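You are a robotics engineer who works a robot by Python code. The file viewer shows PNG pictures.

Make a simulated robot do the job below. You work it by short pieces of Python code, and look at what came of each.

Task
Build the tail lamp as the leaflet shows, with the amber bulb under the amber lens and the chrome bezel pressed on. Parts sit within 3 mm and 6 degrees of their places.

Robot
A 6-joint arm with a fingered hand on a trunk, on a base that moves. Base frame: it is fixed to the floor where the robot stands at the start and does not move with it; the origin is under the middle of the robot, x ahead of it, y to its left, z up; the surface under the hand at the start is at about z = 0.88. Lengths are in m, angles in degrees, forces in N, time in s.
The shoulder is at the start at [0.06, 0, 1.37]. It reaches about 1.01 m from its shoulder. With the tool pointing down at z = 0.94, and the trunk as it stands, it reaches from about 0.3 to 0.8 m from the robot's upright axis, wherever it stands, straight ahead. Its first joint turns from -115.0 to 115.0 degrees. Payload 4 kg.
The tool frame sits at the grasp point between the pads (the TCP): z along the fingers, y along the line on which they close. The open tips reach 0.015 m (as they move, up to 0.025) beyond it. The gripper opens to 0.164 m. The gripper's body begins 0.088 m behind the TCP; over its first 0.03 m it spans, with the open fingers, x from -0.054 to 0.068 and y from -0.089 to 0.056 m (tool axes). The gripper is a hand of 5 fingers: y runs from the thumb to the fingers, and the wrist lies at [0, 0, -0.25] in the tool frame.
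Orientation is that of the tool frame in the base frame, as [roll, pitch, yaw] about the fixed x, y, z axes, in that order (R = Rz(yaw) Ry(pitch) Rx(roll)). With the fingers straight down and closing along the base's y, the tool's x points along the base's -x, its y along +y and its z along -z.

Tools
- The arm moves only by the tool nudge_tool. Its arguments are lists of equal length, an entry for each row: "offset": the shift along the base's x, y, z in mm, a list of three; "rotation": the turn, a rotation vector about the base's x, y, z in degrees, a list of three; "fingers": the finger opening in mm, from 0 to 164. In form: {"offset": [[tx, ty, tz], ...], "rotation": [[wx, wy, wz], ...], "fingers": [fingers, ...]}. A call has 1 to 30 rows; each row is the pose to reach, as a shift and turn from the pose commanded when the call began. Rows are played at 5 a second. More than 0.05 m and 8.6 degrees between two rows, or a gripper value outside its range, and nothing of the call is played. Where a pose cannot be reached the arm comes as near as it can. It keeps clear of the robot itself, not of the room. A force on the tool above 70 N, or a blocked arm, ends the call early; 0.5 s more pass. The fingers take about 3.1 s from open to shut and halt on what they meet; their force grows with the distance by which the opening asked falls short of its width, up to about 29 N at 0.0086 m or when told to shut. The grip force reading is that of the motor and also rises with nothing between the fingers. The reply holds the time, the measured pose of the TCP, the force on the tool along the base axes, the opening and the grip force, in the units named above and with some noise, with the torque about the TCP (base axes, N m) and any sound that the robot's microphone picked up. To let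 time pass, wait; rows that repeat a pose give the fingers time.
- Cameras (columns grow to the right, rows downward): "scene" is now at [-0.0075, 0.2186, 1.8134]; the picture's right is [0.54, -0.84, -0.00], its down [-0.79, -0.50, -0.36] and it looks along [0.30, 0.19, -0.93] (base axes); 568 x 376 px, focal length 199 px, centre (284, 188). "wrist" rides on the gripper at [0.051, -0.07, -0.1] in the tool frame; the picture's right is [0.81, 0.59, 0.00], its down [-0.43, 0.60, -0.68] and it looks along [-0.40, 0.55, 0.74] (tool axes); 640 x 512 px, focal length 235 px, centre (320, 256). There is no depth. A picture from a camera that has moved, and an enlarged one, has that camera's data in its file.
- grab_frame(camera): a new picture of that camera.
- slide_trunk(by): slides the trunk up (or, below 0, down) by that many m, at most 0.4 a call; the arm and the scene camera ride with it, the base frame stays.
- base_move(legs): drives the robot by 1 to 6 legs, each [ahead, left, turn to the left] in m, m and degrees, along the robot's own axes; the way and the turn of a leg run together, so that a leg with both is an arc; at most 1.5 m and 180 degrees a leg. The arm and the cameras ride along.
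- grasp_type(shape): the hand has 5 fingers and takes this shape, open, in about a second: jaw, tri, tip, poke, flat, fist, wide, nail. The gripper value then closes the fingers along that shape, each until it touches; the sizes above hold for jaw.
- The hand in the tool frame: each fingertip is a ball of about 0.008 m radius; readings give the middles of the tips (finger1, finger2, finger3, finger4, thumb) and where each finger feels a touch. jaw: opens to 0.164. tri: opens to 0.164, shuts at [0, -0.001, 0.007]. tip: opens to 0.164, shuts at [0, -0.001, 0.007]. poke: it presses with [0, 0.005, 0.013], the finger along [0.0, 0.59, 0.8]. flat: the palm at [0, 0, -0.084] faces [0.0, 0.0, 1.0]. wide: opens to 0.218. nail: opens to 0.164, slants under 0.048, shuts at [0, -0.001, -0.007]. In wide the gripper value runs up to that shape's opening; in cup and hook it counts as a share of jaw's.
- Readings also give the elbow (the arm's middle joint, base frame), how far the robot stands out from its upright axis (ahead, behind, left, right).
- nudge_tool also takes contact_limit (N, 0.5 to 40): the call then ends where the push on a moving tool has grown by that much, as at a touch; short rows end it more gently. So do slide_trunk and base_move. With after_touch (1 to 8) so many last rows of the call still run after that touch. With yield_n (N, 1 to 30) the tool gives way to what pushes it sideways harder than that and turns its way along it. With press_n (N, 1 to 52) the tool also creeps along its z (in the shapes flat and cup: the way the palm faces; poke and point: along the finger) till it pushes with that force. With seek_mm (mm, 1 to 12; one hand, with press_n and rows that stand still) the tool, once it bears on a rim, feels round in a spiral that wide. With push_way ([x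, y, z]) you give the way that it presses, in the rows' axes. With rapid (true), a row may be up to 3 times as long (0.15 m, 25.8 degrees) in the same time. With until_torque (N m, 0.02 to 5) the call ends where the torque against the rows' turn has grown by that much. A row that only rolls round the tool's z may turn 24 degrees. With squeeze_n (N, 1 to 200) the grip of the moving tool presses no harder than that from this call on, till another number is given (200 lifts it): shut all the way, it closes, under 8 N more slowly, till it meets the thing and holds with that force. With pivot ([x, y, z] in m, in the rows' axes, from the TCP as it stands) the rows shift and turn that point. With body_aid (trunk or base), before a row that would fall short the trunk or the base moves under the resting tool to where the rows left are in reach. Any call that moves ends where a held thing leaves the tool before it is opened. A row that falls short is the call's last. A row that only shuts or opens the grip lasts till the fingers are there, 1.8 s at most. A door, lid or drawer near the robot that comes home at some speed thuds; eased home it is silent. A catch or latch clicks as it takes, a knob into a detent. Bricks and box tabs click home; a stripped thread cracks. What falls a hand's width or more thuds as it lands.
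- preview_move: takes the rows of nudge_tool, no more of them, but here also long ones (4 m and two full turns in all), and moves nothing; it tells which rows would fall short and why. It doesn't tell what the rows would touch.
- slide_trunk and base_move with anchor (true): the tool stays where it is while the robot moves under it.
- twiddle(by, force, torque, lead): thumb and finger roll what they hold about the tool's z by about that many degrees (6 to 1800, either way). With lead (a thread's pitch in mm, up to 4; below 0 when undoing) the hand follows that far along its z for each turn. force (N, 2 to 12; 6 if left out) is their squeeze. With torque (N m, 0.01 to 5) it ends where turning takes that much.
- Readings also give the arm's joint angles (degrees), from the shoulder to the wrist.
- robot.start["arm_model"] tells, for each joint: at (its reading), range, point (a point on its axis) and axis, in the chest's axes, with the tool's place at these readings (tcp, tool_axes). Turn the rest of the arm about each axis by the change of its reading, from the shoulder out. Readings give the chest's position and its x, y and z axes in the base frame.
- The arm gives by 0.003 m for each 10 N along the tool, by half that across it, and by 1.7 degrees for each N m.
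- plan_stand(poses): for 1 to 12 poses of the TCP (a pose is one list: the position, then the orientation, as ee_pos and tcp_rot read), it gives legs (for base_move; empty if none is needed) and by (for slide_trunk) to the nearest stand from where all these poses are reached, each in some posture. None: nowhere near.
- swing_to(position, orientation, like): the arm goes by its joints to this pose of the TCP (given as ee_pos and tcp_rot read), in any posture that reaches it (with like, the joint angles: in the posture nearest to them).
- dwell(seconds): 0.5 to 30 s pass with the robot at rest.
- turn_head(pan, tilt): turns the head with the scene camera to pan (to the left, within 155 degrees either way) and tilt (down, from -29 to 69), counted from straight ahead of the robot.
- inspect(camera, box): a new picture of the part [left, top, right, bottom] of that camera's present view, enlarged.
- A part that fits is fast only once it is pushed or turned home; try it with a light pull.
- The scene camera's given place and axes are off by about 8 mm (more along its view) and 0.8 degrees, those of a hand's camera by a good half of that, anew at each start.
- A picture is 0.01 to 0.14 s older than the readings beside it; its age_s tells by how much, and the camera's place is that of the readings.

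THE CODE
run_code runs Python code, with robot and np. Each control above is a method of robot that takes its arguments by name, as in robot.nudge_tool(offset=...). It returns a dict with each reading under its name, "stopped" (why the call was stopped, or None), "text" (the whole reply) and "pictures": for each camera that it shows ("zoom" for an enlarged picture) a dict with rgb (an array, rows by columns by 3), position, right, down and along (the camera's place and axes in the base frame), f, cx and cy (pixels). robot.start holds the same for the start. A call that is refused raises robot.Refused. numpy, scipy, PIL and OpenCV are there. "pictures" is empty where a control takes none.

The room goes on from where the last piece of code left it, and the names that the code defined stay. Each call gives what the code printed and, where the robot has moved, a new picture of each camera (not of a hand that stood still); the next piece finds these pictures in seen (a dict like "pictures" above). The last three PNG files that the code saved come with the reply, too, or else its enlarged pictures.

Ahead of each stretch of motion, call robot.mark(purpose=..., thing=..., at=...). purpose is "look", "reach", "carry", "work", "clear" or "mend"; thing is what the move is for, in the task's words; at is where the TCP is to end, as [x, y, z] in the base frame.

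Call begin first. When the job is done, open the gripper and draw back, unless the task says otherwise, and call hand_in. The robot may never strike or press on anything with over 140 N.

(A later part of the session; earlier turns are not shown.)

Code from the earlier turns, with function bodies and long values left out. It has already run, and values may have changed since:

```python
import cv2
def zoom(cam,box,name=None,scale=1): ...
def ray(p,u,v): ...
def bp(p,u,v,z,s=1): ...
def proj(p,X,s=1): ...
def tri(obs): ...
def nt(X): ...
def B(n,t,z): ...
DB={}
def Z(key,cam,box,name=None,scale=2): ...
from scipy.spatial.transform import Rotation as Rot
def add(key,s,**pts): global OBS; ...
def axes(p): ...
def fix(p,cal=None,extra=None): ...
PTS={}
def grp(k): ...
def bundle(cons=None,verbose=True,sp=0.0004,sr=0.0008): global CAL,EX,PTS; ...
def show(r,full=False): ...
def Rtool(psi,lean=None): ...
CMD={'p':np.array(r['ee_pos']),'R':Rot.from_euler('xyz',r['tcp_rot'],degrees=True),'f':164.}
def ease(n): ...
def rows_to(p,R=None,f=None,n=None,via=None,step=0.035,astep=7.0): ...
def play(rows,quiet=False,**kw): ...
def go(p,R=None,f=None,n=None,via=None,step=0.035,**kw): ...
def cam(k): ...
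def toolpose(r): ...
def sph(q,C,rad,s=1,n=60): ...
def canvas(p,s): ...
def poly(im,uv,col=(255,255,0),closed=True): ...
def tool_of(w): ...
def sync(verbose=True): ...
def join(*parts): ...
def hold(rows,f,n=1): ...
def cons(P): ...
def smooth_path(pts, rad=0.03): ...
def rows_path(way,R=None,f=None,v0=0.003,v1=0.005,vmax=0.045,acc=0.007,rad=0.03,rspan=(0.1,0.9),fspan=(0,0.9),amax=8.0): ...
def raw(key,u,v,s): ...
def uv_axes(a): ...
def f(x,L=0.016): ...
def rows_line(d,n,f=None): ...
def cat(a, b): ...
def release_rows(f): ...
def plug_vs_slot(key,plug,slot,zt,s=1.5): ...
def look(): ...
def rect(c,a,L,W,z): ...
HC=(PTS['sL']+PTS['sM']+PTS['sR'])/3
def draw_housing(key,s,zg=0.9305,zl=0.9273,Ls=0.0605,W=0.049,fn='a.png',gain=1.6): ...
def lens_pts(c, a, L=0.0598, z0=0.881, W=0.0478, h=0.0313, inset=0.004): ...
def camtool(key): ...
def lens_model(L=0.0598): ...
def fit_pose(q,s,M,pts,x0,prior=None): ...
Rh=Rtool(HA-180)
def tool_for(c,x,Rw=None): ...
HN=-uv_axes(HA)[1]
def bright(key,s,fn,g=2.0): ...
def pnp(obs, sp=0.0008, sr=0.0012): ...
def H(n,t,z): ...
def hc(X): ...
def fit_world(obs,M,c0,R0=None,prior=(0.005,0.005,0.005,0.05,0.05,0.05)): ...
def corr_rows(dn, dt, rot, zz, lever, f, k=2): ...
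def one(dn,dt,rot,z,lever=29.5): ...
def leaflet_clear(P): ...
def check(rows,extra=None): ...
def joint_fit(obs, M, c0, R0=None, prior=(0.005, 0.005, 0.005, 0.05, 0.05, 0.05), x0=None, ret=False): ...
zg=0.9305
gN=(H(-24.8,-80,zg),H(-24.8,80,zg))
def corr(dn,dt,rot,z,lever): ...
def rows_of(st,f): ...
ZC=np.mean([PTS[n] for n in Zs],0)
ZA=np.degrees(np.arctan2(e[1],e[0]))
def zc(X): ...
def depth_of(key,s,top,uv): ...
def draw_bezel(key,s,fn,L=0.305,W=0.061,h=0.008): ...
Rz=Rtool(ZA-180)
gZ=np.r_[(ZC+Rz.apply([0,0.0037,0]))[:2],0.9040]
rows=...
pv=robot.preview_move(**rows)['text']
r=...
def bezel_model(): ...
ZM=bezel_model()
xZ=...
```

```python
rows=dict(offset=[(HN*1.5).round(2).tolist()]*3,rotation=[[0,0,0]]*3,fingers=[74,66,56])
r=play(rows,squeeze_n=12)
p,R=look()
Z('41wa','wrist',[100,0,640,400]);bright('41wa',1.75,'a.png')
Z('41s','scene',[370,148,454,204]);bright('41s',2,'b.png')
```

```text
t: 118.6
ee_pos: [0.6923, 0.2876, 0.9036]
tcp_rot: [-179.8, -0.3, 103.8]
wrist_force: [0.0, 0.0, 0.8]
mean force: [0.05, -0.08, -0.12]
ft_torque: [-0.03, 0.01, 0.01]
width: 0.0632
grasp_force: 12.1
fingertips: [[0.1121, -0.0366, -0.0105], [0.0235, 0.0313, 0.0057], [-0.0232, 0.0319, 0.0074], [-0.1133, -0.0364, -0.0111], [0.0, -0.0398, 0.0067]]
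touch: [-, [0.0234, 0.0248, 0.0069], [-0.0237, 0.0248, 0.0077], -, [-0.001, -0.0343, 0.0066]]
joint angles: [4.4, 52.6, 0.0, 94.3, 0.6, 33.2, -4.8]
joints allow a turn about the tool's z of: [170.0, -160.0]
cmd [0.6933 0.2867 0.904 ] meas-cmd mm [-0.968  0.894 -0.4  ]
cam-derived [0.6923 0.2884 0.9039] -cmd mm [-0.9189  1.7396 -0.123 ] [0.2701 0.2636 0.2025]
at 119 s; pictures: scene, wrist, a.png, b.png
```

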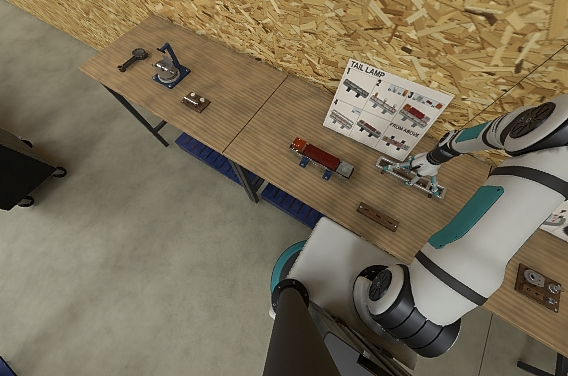

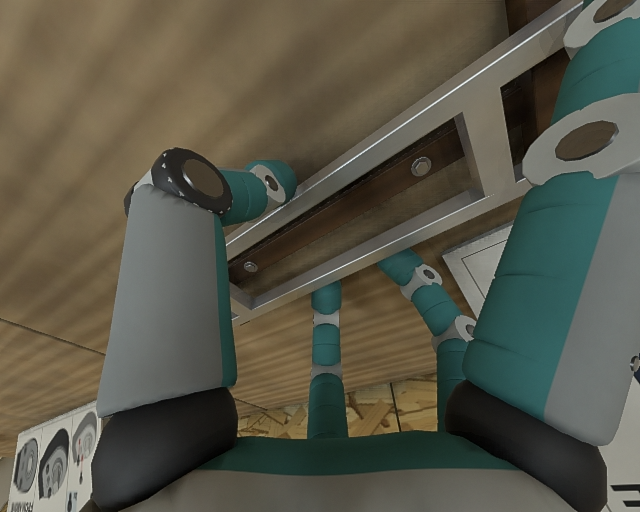

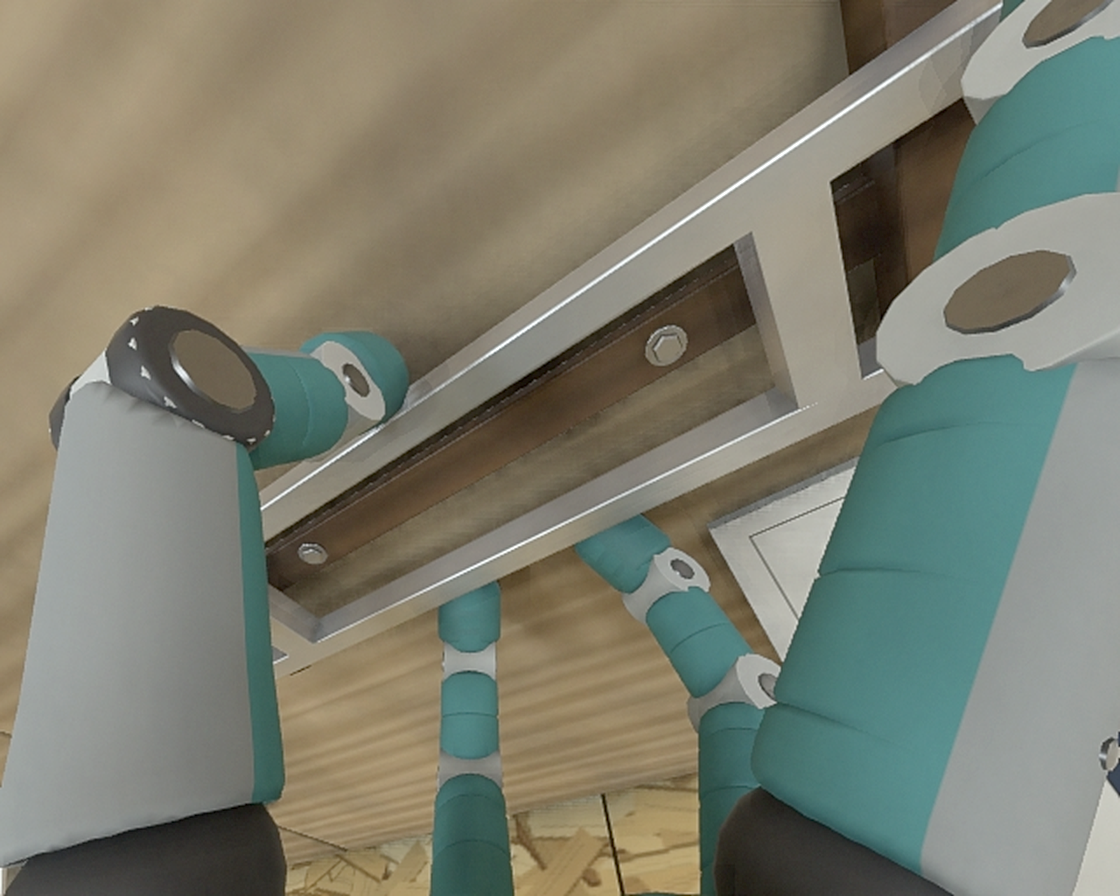

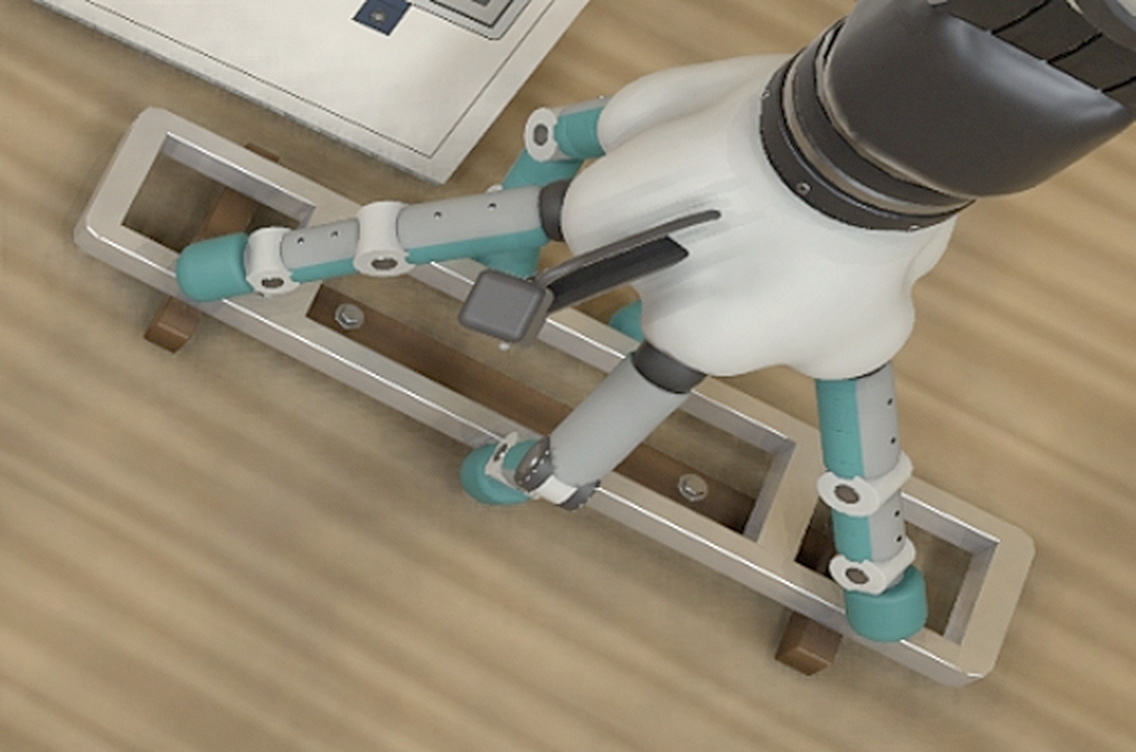

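```python
robot.mark(purpose="carry",thing="chrome bezel",at=[float(HC[0]+0.004),float(HC[1]+0.001),0.942])
zz=(0.8,2,3.5,5.5,8,10.5,12)
r=play(dict(offset=[[0,0,z] for z in zz],rotation=[[0,0,0]]*len(zz),fingers=[56]*len(zz)))
Z('42wa','wrist',[100,0,640,400]);bright('42wa',1.75,'a.png')
Z('42s','scene',[370,148,454,204]);bright('42s',2,'b.png')
```

```text
t: 120.2
ee_pos: [0.6936, 0.286, 0.9151]
tcp_rot: [-179.9, -0.4, 103.9]
wrist_force: [0.8, 0.2, -1.7]
ft_torque: [-0.01, -0.03, 0.01]
width: 0.0616
grasp_force: 12.8
fingertips: [[0.1026, -0.0341, -0.0019], [0.0218, 0.0311, 0.0059], [-0.0211, 0.0307, 0.0057], [-0.1035, -0.0343, -0.0028], [-0.0003, -0.0384, 0.0053]]
touch: [[0.103, -0.0344, 0.0037], [0.0214, 0.0254, 0.0074], [-0.0221, 0.0263, 0.0061], [-0.1044, -0.0343, 0.0032], [0.0007, -0.0343, 0.006]]
joint angles: [4.4, 51.2, 0.0, 94.7, 0.6, 34.1, -4.8]
joints allow a turn about the tool's z of: [170.0, -160.0]
cmd [0.6933 0.2867 0.916 ] meas-cmd mm [ 0.332 -0.706 -0.9  ]
at 120 s; pictures: scene, wrist, a.png, b.png
```

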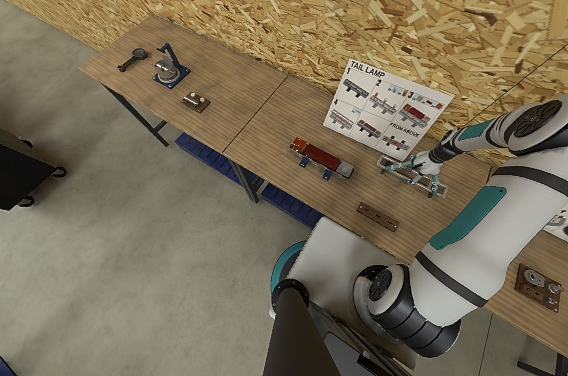

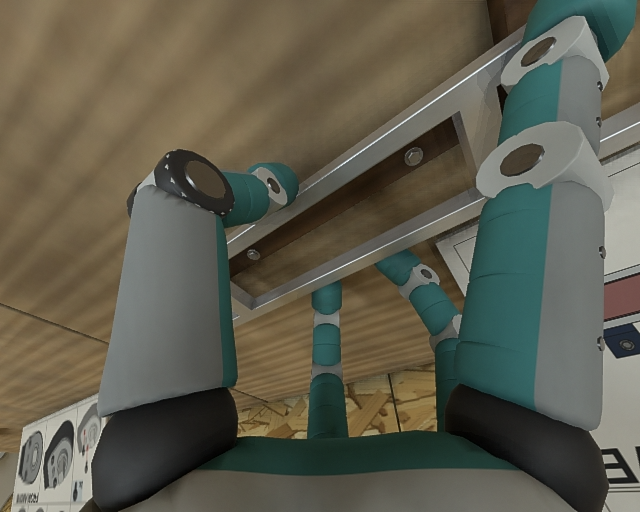

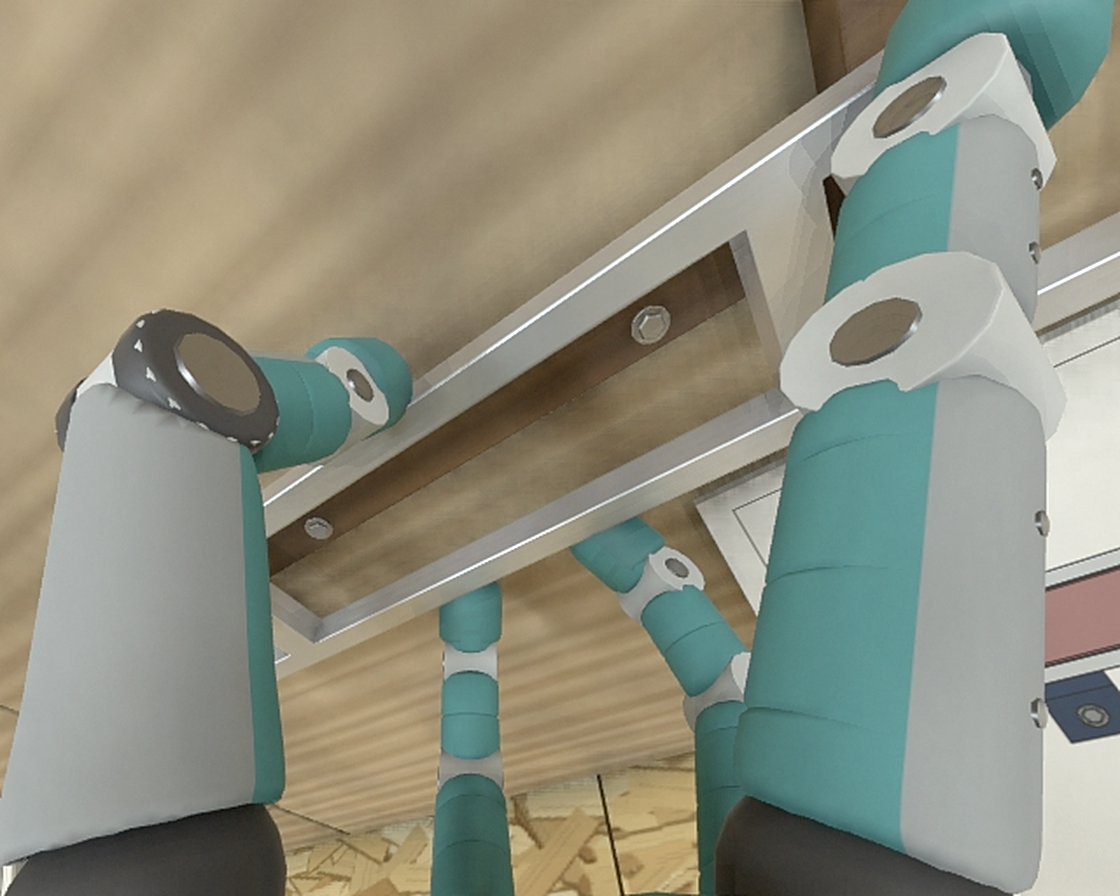

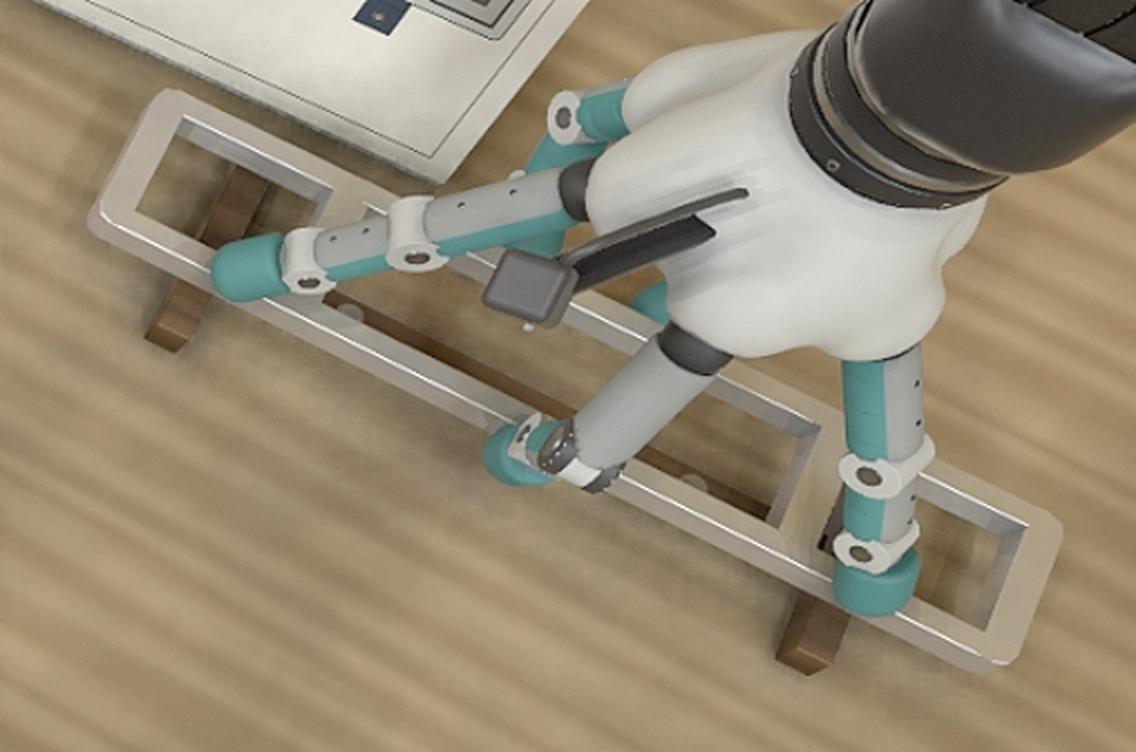

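```python
x41=fit_pose(camtool('41wa'),1.75,ZM,dict(Mnl=(752,231),Mfl=(799,408),Mfr=(316,644),Lnr=(830,181),Lfr=(861,379),Rfl=(290,656),Mflb=(774,387)),xZ,prior=np.array([.01,.01,.01,.006,.006,.02]))
x42=fit_pose(camtool('42wa'),1.75,ZM,dict(Mnl=(747,230),Mfl=(798,408),Mfr=(316,644),Lnr=(823,180),Rfl=(290,656)),x41,prior=np.array([.002,.002,.002,.03,.006,.02]))
a=DB['42wa']['rgb'].astype(float);b=zoom('wrist',[100,0,640,400])['rgb'].astype(float)
print(np.abs(cv2.GaussianBlur(a,(0,0),1.5)-cv2.GaussianBlur(b,(0,0),1.5)).max())
```

```text
pose mm [-0.8659 -3.1591 11.7565] deg [ 0.016  -0.3315  0.1395] res [-1.3  1.4 -0.8  0.  -1.6 -0.4  0.1  0.6  1.2 -2.2  0.1 -0.5  2.2  0.3]
pose mm [-1.0351 -2.8604 12.2976] deg [-1.4221 -0.3454 -0.0938] res [-0.9  0.7 -0.6 -0.8 -1.   0.2  1.4 -0.1  0.8  0. ]
10.513966973784363
at 120 s; pictures: 266_zoom.png
```

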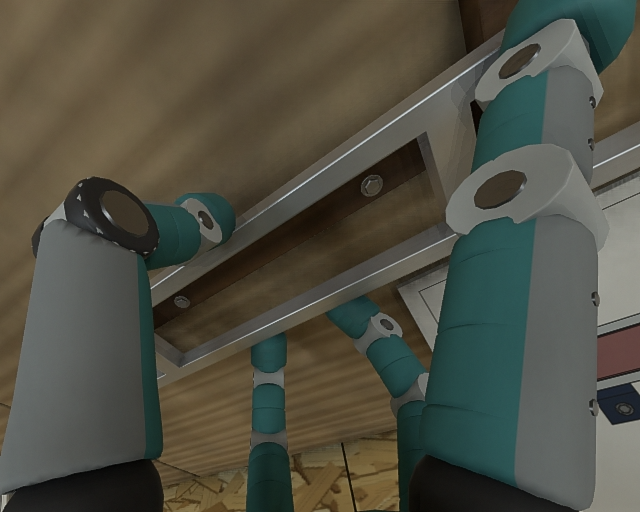

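```python
xZ=x42.copy();xZ[4]=np.radians(-0.1);xZ[5]=np.radians(0.0)
CMD['R']=Rot.from_rotvec([0.15,0.15,0.1],degrees=True)*CMD['R']
ZT0=H(0.1,0.3,0.9305)
pre,Rg=tool_for(np.r_[ZT0[:2],0.9645],xZ)
rows=rows_path([np.r_[CMD['p'][:2]-0.02*HN[:2],1.0],np.r_[pre[:2],1.0],pre],Rg,56,v0=0.005,v1=0.002,acc=0.005,vmax=0.035,rad=0.025,rspan=(0.1,0.8))
ex=np.array([xZ[:3]+ZM[k] for k in ZM if k[0]=='O'])
pv=robot.preview_move(**rows)['text'];print(np.array(rows['offset']).round(0).tolist(),pre,check(rows,ex),pv)
if 'every row' in pv:
    r=play(rows)
    p,R=look()
    Z('43wa','wrist',[100,0,640,400]);bright('43wa',1.75,'a.png')
    Z('43s1','scene',[286,130,322,160]);bright('43s1',2,'b.png')
    Z('43s2','scene',[326,150,364,182]);bright('43s2',2,'c.png')
```

```text
[[-1.0, -0.0, 5.0], [-3.0, -1.0, 14.0], [-6.0, -2.0, 28.0], [-11.0, -3.0, 47.0], [-18.0, -1.0, 69.0], [-34.0, 20.0, 80.0], [-52.0, 48.0, 84.0], [-70.0, 76.0, 84.0], [-88.0, 105.0, 84.0], [-106.0, 133.0, 84.0], [-124.0, 162.0, 84.0], [-142.0, 191.0, 84.0], [-160.0, 219.0, 84.0], [-177.0, 248.0, 84.0], [-194.0, 274.0, 84.0], [-208.0, 296.0, 83.0], [-219.0, 314.0, 81.0], [-227.0, 327.0, 76.0], [-232.0, 334.0, 69.0], [-232.0, 335.0, 63.0], [-232.0, 335.0, 61.0]] [0.461  0.6219 0.9767] [42, 50, 61, 76, 95, 111, 121, 130, 138, 146, 155, 163, 171, 179, 187, 193, 196, 198, 195, 191, 190] every row is in reach
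fingertips at the last pose, as now bent (base frame): [[0.404, 0.714, 0.98], [0.486, 0.651, 0.97], [0.496, 0.608, 0.97], [0.453, 0.513, 0.98], [0.423, 0.613, 0.972]]
t: 124.9
ee_pos: [0.4612, 0.6231, 0.9761]
tcp_rot: [-178.5, -0.3, 103.9]
wrist_force: [0.3, 0.2, -2.1]
ft_torque: [-0.04, -0.02, 0.0]
width: 0.0615
grasp_force: 11.8
fingertips: [[0.1026, -0.0341, -0.0019], [0.0217, 0.0296, 0.0057], [-0.0211, 0.0307, 0.0057], [-0.1019, -0.0335, -0.0033], [-0.0003, -0.0393, 0.0072]]
touch: [[0.1031, -0.0334, 0.0045], [0.0218, 0.0239, 0.0067], [-0.0226, 0.0247, 0.0057], [-0.1021, -0.0331, 0.0038], [-0.0001, -0.0348, 0.0062]]
joint angles: [-38.8, 41.7, 0.0, 101.2, 2.0, 38.0, 37.4]
joints allow a turn about the tool's z of: [130.0, -210.0]
cmd [0.461  0.6219 0.9767] meas-cmd mm [ 0.227  1.205 -0.625]
cam-derived [0.4611 0.6232 0.9762] -cmd mm [ 0.1174  1.2842 -0.4777] [0.1117 0.21   0.135 ]
at 125 s; pictures: scene, wrist, a.png, b.png, c.png
```

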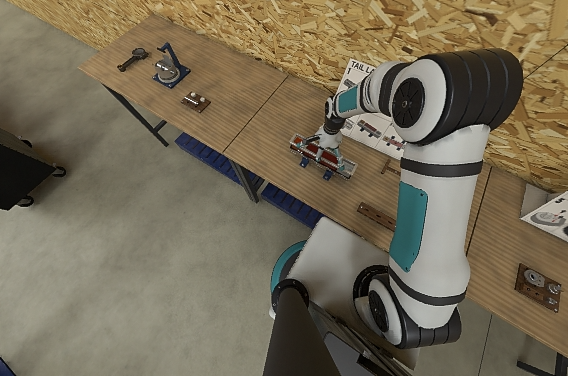

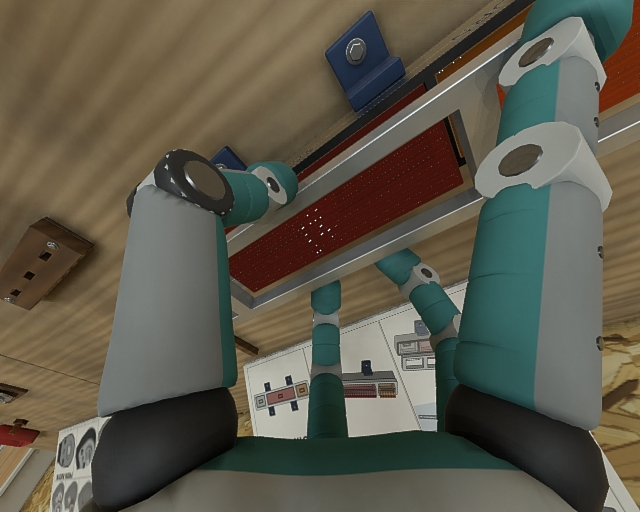

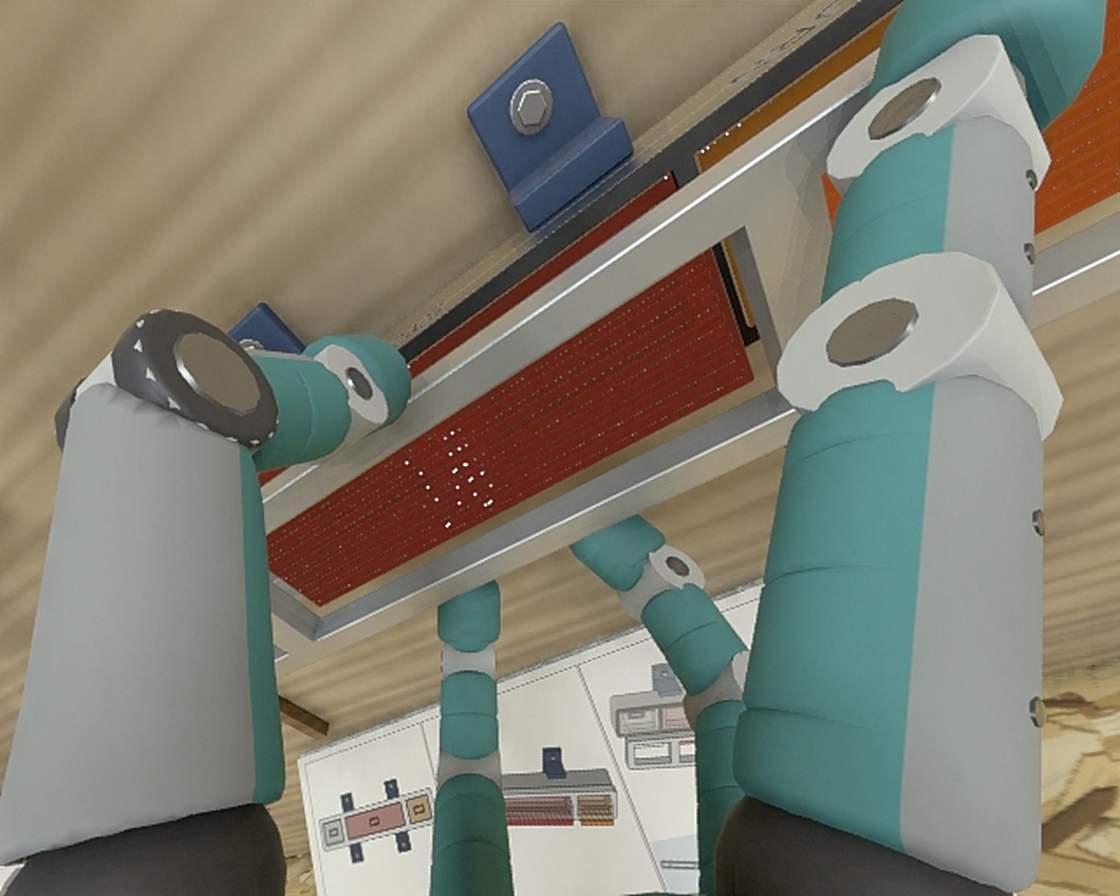

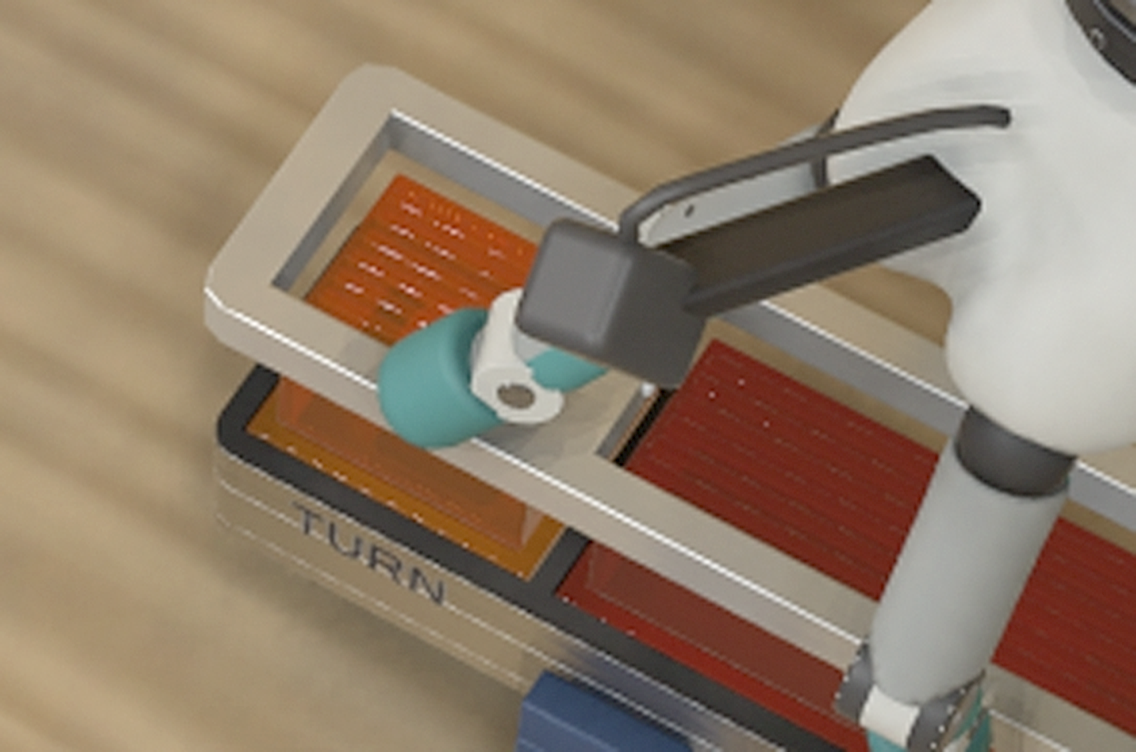

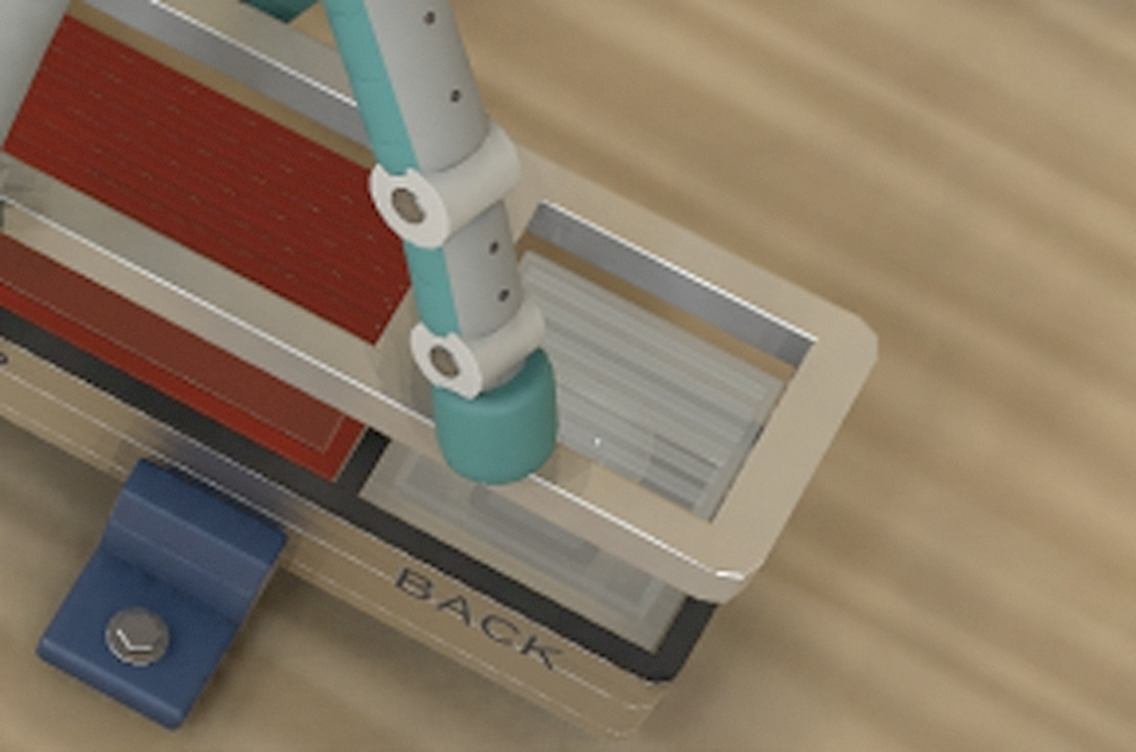

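```python
zt=0.9586
Afl=H(20.4,142.2,zt);Rfl=H(20.1,76.0,zt);Rfr=H(20.4,-75.4,zt);Cfl=H(20.7,-89.7,zt)
o=[('43wa',1.75,0.8,Rfl,(754,379)),('43wa',1.75,0.8,Rfr,(320,606)),('43wa',1.75,1,PTS['boltNL'],(531,105)),('43wa',1.75,1,H(-24.8,80.45,zg),(672,171)),('43wa',1.75,1,H(-24.8,85.3,zg),(694,155)),
('43wa',1.75,0.8,'Mnl',(746,226)),('43wa',1.75,1.2,'Mfl',(799,408)),('43wa',1.75,0.8,'Mflb',(774,387)),('43wa',1.75,0.8,'Mfr',(316,642)),('43wa',1.75,0.8,'Mfrb',(317,620)),('43wa',1.75,0.8,'Lnr',(821,175)),
('43s1',2,1,'Lfl',(392,110)),('43s1',2,1,'Lflb',(389,150)),('43s1',2,1,'Lnl',(270,287)),('43s1',2,1,'Mnl',(594,454)),('43s1',2,1,Afl,(398,175)),('43s1',2,1,Rfl,(714,339)),
('43s1',2,1,H(-24.8,146.15,zg),(246,428)),('43s1',2,1,H(-24.8,80.45,zg),(556,594)),('43s1',2,1,H(-24.8,85.3,zg),(529,580)),
('43s2',2,1,'Rfl',(543,201)),('43s2',2,1,'Rfr',(818,342)),('43s2',2,1,'Rnr',(711,522)),('43s2',2,1,'Mnr',(377,345)),('43s2',2,1,Cfl,(527,251)),('43s2',2,1,PTS['boltNR'],(137,636)),
('43s2',2,1,H(-24.8,-85.3,zg),(359,494)),('43s2',2,1,H(-24.8,-146.15,zg),(657,652)),('43s2',2,1,H(-24.8,-80.45,zg),(333,481))]
ZT0=H(0.15,0.4,zt)
x=joint_fit(o,ZM,ZT0)
```

```text
offset n,t,z mm [-0.1479  0.9941  5.3735] rot about n,t,z [-0.0952 -1.3027  0.0505] 
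sd [0.3767 0.2991 0.6207] [0.3394 0.5789 0.2041] 
res [ 0.5  0.2  1.3  0.5 -0.7  1.7  0.3 -0.7 -0.5 -0.2 -1.7 -0.1 -1.  -1.1
  1.1 -0.3 -2.8  0.6  1.5  0.   0.5  0.2 -0.1  2.4  0.3 -1.   0.3 -1.1
  0.8  0.2 -0.5 -1.3 -0.1 -0.7 -0.8  0.7 -1.6 -0.2  0.4  0.6 -0.4  0.3
 -1.3 -0.4  1.2 -0.1 -0.9  0.   1.  -0.5  0.9 -0.3 -0.1  0.7 -0.5  0.7
  1.3  1. ] 
extra {'43s': array([-0.2, -0.1,  0.5]), '43w': array([ 0.2, -0.1,  0.2])}
at 125 s; pictures: none, as the robot has not moved
```

```python
LZ=(-3,-1,-12.3)
st=[corr(0.1,-0.8,(0,1.0,0),z,LZ) for z in (1,2.5,4.2,6,8,11,15,19.5,24,28,31,33,35)]
r=play(rows_of(st,56),contact_limit=4)
p,R=look()
Z('44wa','wrist',[100,0,640,400]);bright('44wa',1.75,'a.png')
Z('44s1','scene',[286,130,322,160]);bright('44s1',2,'b.png')
Z('44s2','scene',[326,150,364,182]);bright('44s2',2,'c.png')
```

```text
t: 126.5
ee_pos: [0.4615, 0.6206, 0.9714]
tcp_rot: [-177.3, 0.2, 103.7]
wrist_force: [-0.6, -1.1, -2.0]
ft_torque: [0.0, -0.02, -0.01]
width: 0.0611
grasp_force: 12.2
fingertips: [[0.1011, -0.034, -0.0009], [0.0228, 0.0301, 0.0065], [-0.0223, 0.0295, 0.0055], [-0.102, -0.0336, -0.0024], [-0.0004, -0.0396, 0.0071]]
touch: [[0.1012, -0.033, 0.0054], [0.0231, 0.0241, 0.007], [-0.0214, 0.0243, 0.006], [-0.1016, -0.0325, 0.0033], [0.0004, -0.0348, 0.0073]]
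joint angles: [-38.5, 42.8, 0.0, 100.3, 2.7, 39.0, 36.6]
joints allow a turn about the tool's z of: [130.0, -210.0]
stopped in row 6: the force on the tool changed by as much as was asked; the commanded pose now lies on the row's line, as far along as the tool got
cmd [0.4615 0.6206 0.9714] meas-cmd mm [0. 0. 0.]
cam-derived [0.462  0.6211 0.97  ] -cmd mm [ 0.5181  0.534  -1.4397] [0.0284 0.0766 0.0498]
at 127 s; pictures: scene, wrist, a.png, b.png, c.png
```

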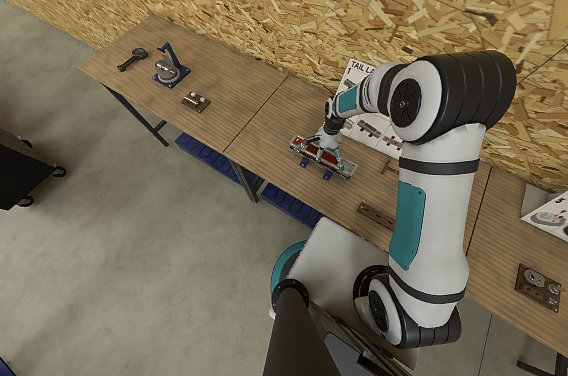

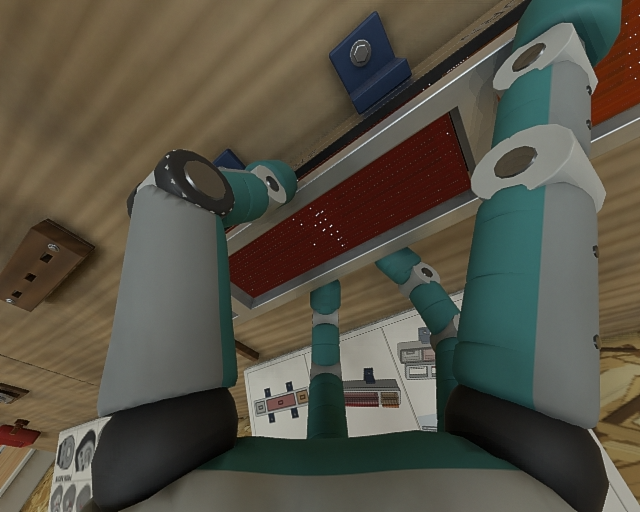

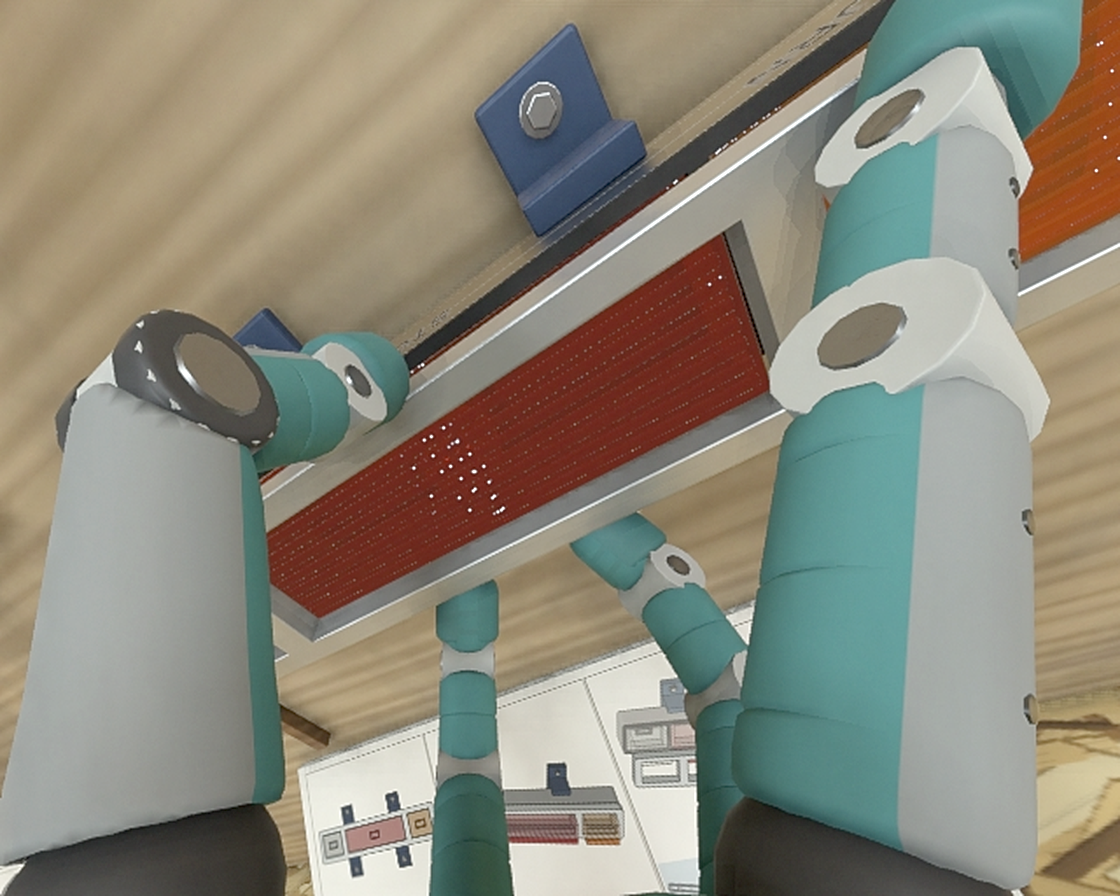

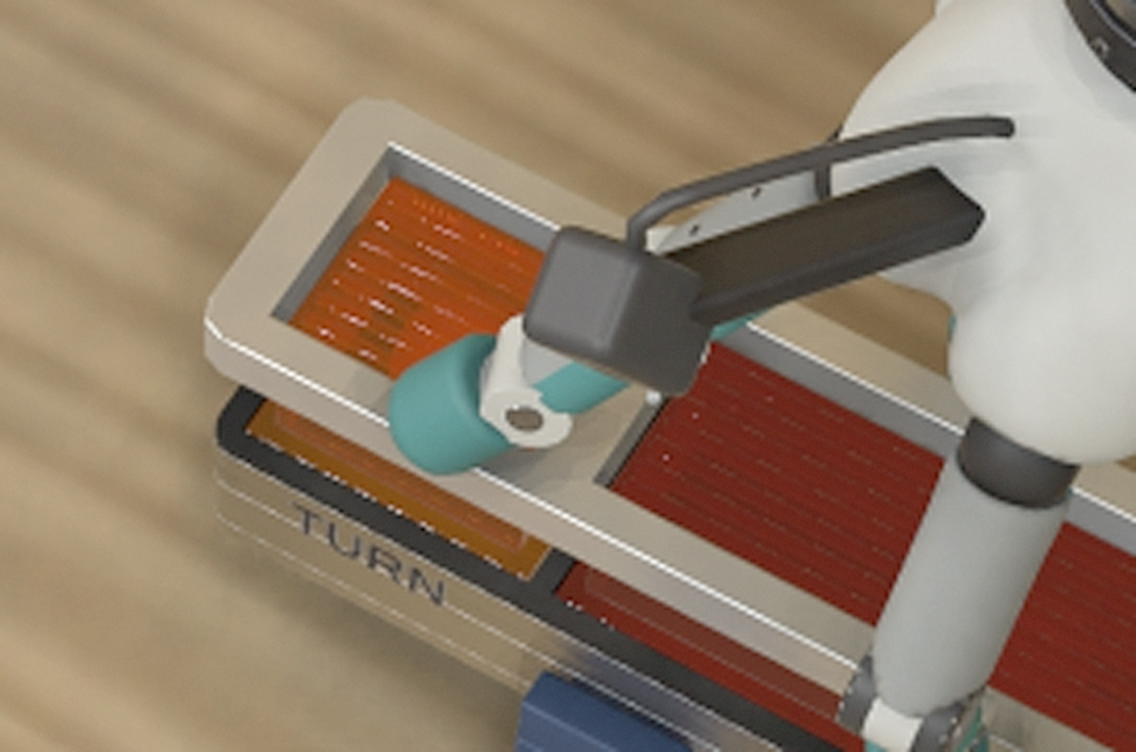

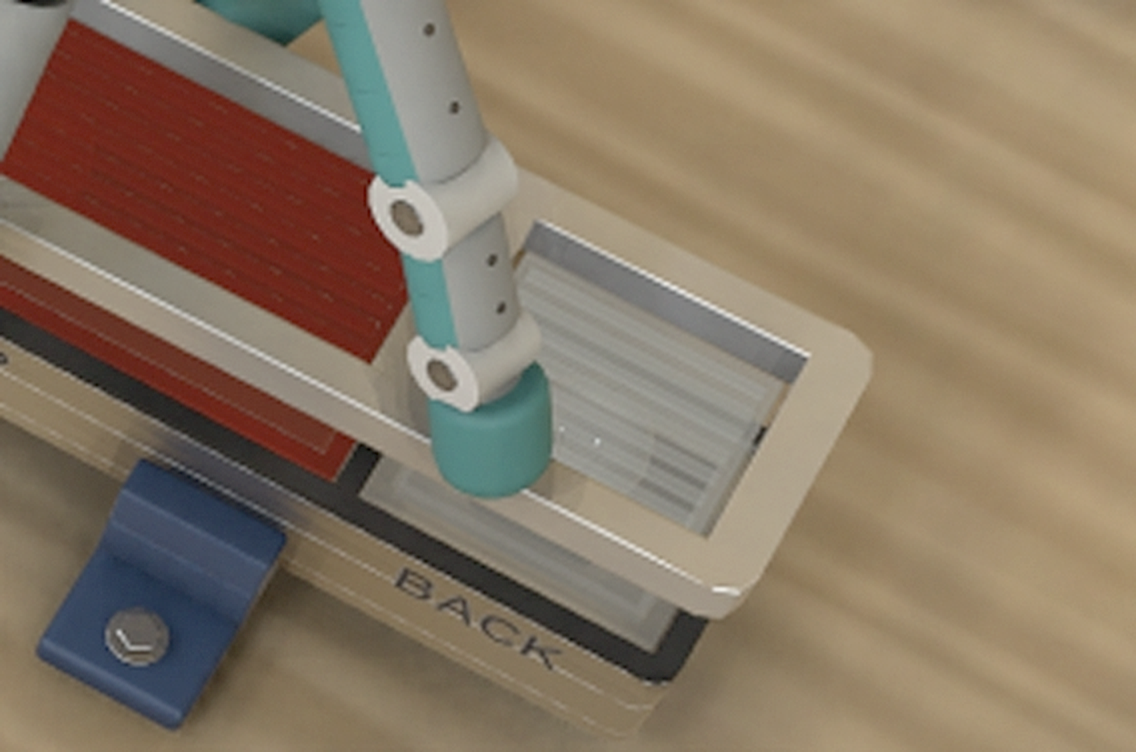

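```python
o=[('44wa',1.75,0.8,Rfr,(319,617)),('44wa',1.75,1,PTS['boltNL'],(541,109)),('44wa',1.75,1,(Rfl,Rfr),(766,392)),('44wa',1.75,1,gN,(560,244)),
('44wa',1.75,0.8,'Mnl',(741,220)),('44wa',1.75,0.8,'Mfr',(314,643)),('44wa',1.75,0.8,'Mfrb',(316,621)),('44wa',1.75,0.8,'Rfl',(289,657)),
('44s1',2,1,'Lfl',(390,143)),('44s1',2,1,'Lnl',(270,317)),('44s1',2,1,'Mnl',(592,482)),('44s1',2,1.5,Afl,(396,176)),
('44s1',2,1,H(-24.8,146.15,zg),(246,428)),('44s1',2,1,H(-24.8,80.45,zg),(556,594)),('44s1',2,1,H(-24.8,85.3,zg),(529,580)),
('44s2',2,1,'Rfl',(536,219)),('44s2',2,1,'Rfr',(811,357)),('44s2',2,1,'Rnr',(707,537)),('44s2',2,1,'Mnr',(371,364)),('44s2',2,1,Cfl,(527,252)),('44s2',2,1,PTS['boltNR'],(137,636)),
('44s2',2,1,H(-24.8,-85.3,zg),(359,494)),('44s2',2,1,H(-24.8,-146.15,zg),(657,652)),('44s2',2,1,H(-24.8,-80.45,zg),(333,481))]
x=joint_fit(o,ZM,ZT0)
R_=(Rot.from_rotvec(x[3:6])*Rh).as_matrix()
for k in ZM:
    if k[-1]=='b' and k[0]!='O': print(k,(hc(ZT0+x[:3]+R_@ZM[k])-[0,0,958.6]).round(1))
Z('44s3','scene',[338,156,358,176]);bright('44s3',2,'a.png')
Z('44w3','wrist',[220,250,300,330]);bright('44w3',1.5,'b.png')
```

```text
offset n,t,z mm [-0.173   0.1588 -1.2476] rot about n,t,z [-0.5795 -2.3283  0.2267] 
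sd [0.4112 0.2791 0.6139] [0.3839 0.7069 0.196 ] 
res [ 1.   1.1 -1.1 -0.3 -0.3  8.4  0.  -0.5 -1.2  0.1  3.  -0.1 -0.8 -1.3
  0.1  0.5  0.3 -0.6  0.9  0.   0.  -1.3 -1.3  0.5 -2.  -0.4 -0.   0.5
  0.5 -0.4 -0.6 -0.7  0.3  0.2 -0.4 -0.1  0.7 -1.1  0.5 -0.3 -0.4  0.7
 -0.8  0.8  0.9  1. ] 
extra {'44s': array([-0.1, -0.1,  0.4]), '44w': array([-0.1,  0.9,  0.3])}
Lnlb [-21.3 143.3  -3.5]
Lnrb [-21.1  89.6  -3. ]
Lflb [ 20.2 143.4  -1.9]
Lfrb [20.4 89.7 -1.3]
Mnlb [-21.   77.2  -2.9]
Mnrb [-20.5 -76.2  -1.3]
Mflb [20.4 77.3 -1.2]
Mfrb [ 21.  -76.1   0.4]
Rnlb [-20.4 -88.6  -1.2]
Rnrb [ -20.2 -142.3   -0.6]
Rflb [ 21.  -88.4   0.5]
Rfrb [  21.2 -142.1    1.1]
at 127 s; pictures: a.png, b.png
```

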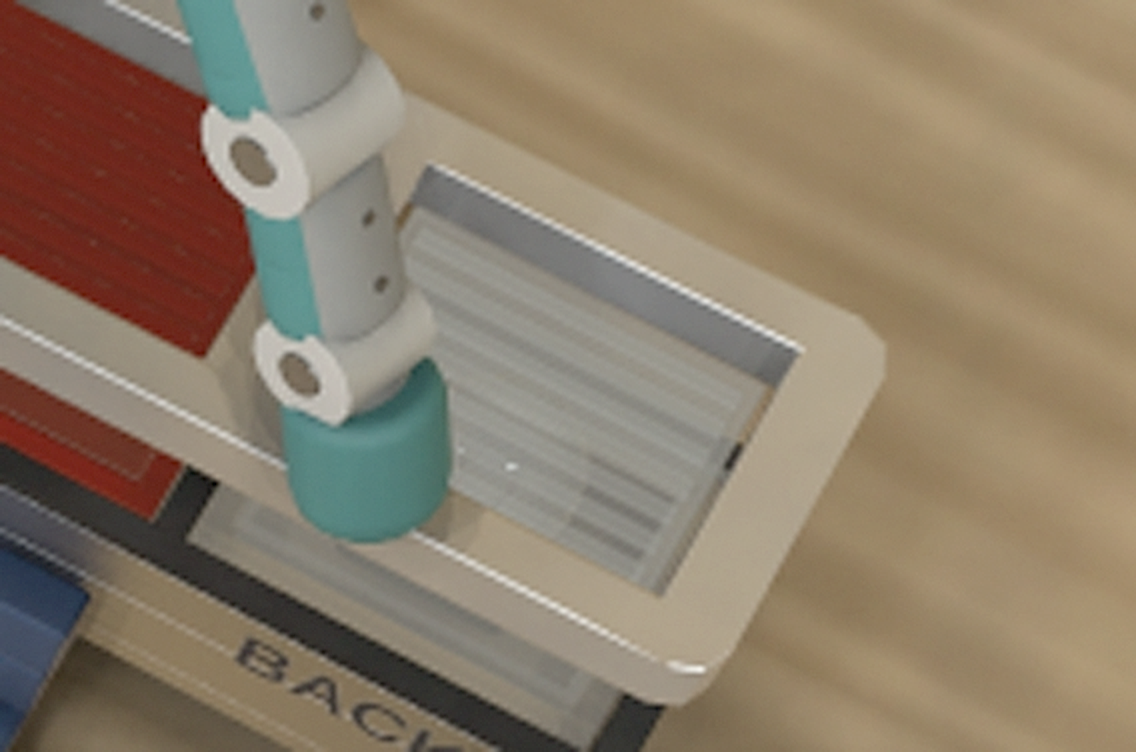

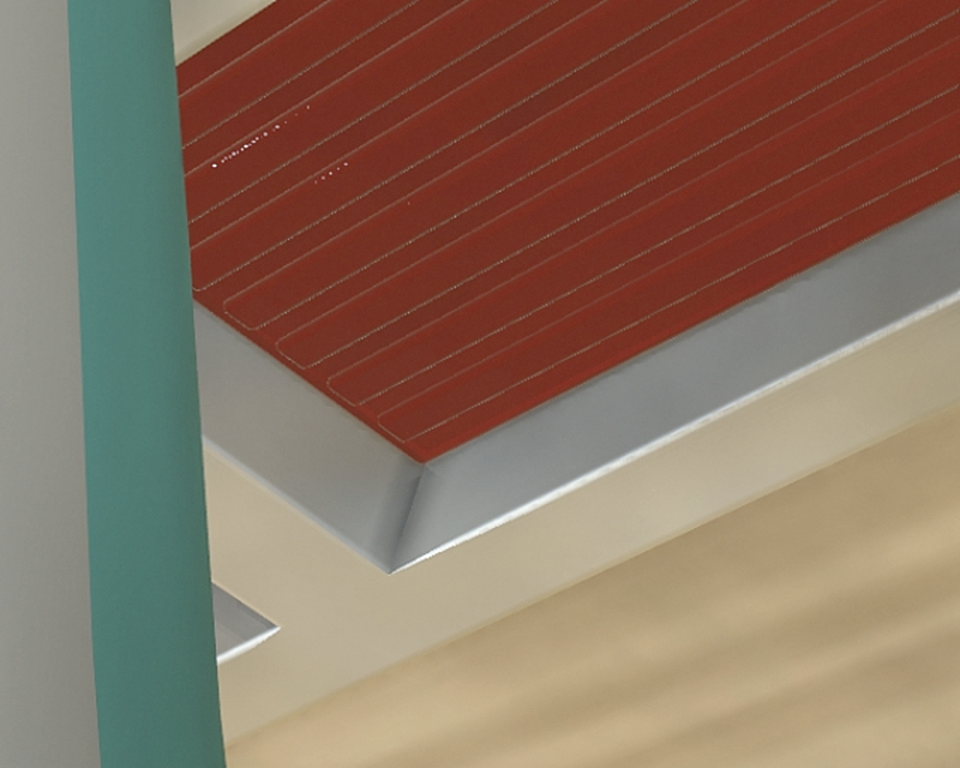

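```python
CMD['p']=np.array([0.4617,0.6208,0.9707])
st=[corr(0.25,-0.7,(0.4,0.9,-0.15),z,LZ) for z in (0,0.8,2,3.5,6,10,14.5,19,23,26,28,30)]
r=play(rows_of(st,56),contact_limit=4.5)
p,R=look()
Z('45wa','wrist',[100,0,640,400]);bright('45wa',1.75,'a.png')
Z('45s1','scene',[286,130,322,160]);bright('45s1',2,'b.png')
Z('45s2','scene',[326,150,364,182]);bright('45s2',2,'c.png')
```

```text
t: 129.4
ee_pos: [0.4625, 0.6203, 0.9468]
tcp_rot: [-176.5, -0.7, 103.5]
wrist_force: [-1.4, -0.5, 0.3]
ft_torque: [0.1, 0.02, 0.03]
width: 0.0609
grasp_force: 12.0
fingertips: [[0.1011, -0.034, -0.0009], [0.0228, 0.0301, 0.0065], [-0.0223, 0.0295, 0.0055], [-0.102, -0.0336, -0.0024], [-0.0004, -0.0396, 0.0071]]
touch: [[0.0969, -0.0302, -0.0034], [0.0236, 0.0244, 0.0067], [-0.022, 0.0249, 0.0067], [-0.0999, -0.0311, -0.0002], [0.0003, -0.035, 0.007]]
joint angles: [-38.0, 46.0, 0.0, 99.2, 4.4, 37.1, 34.8]
joints allow a turn about the tool's z of: [130.0, -200.0]
stopped in row 12: the force on the tool changed by as much as was asked; the commanded pose now lies on the row's line, as far along as the tool got
cmd [0.4625 0.6203 0.9468] meas-cmd mm [0. 0. 0.]
cam-derived [0.4628 0.6229 0.9455] -cmd mm [ 0.3013  2.6239 -1.2586] [-0.0969 -0.1593 -0.0047]
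at 129 s; pictures: scene, wrist, a.png, b.png, c.png
```

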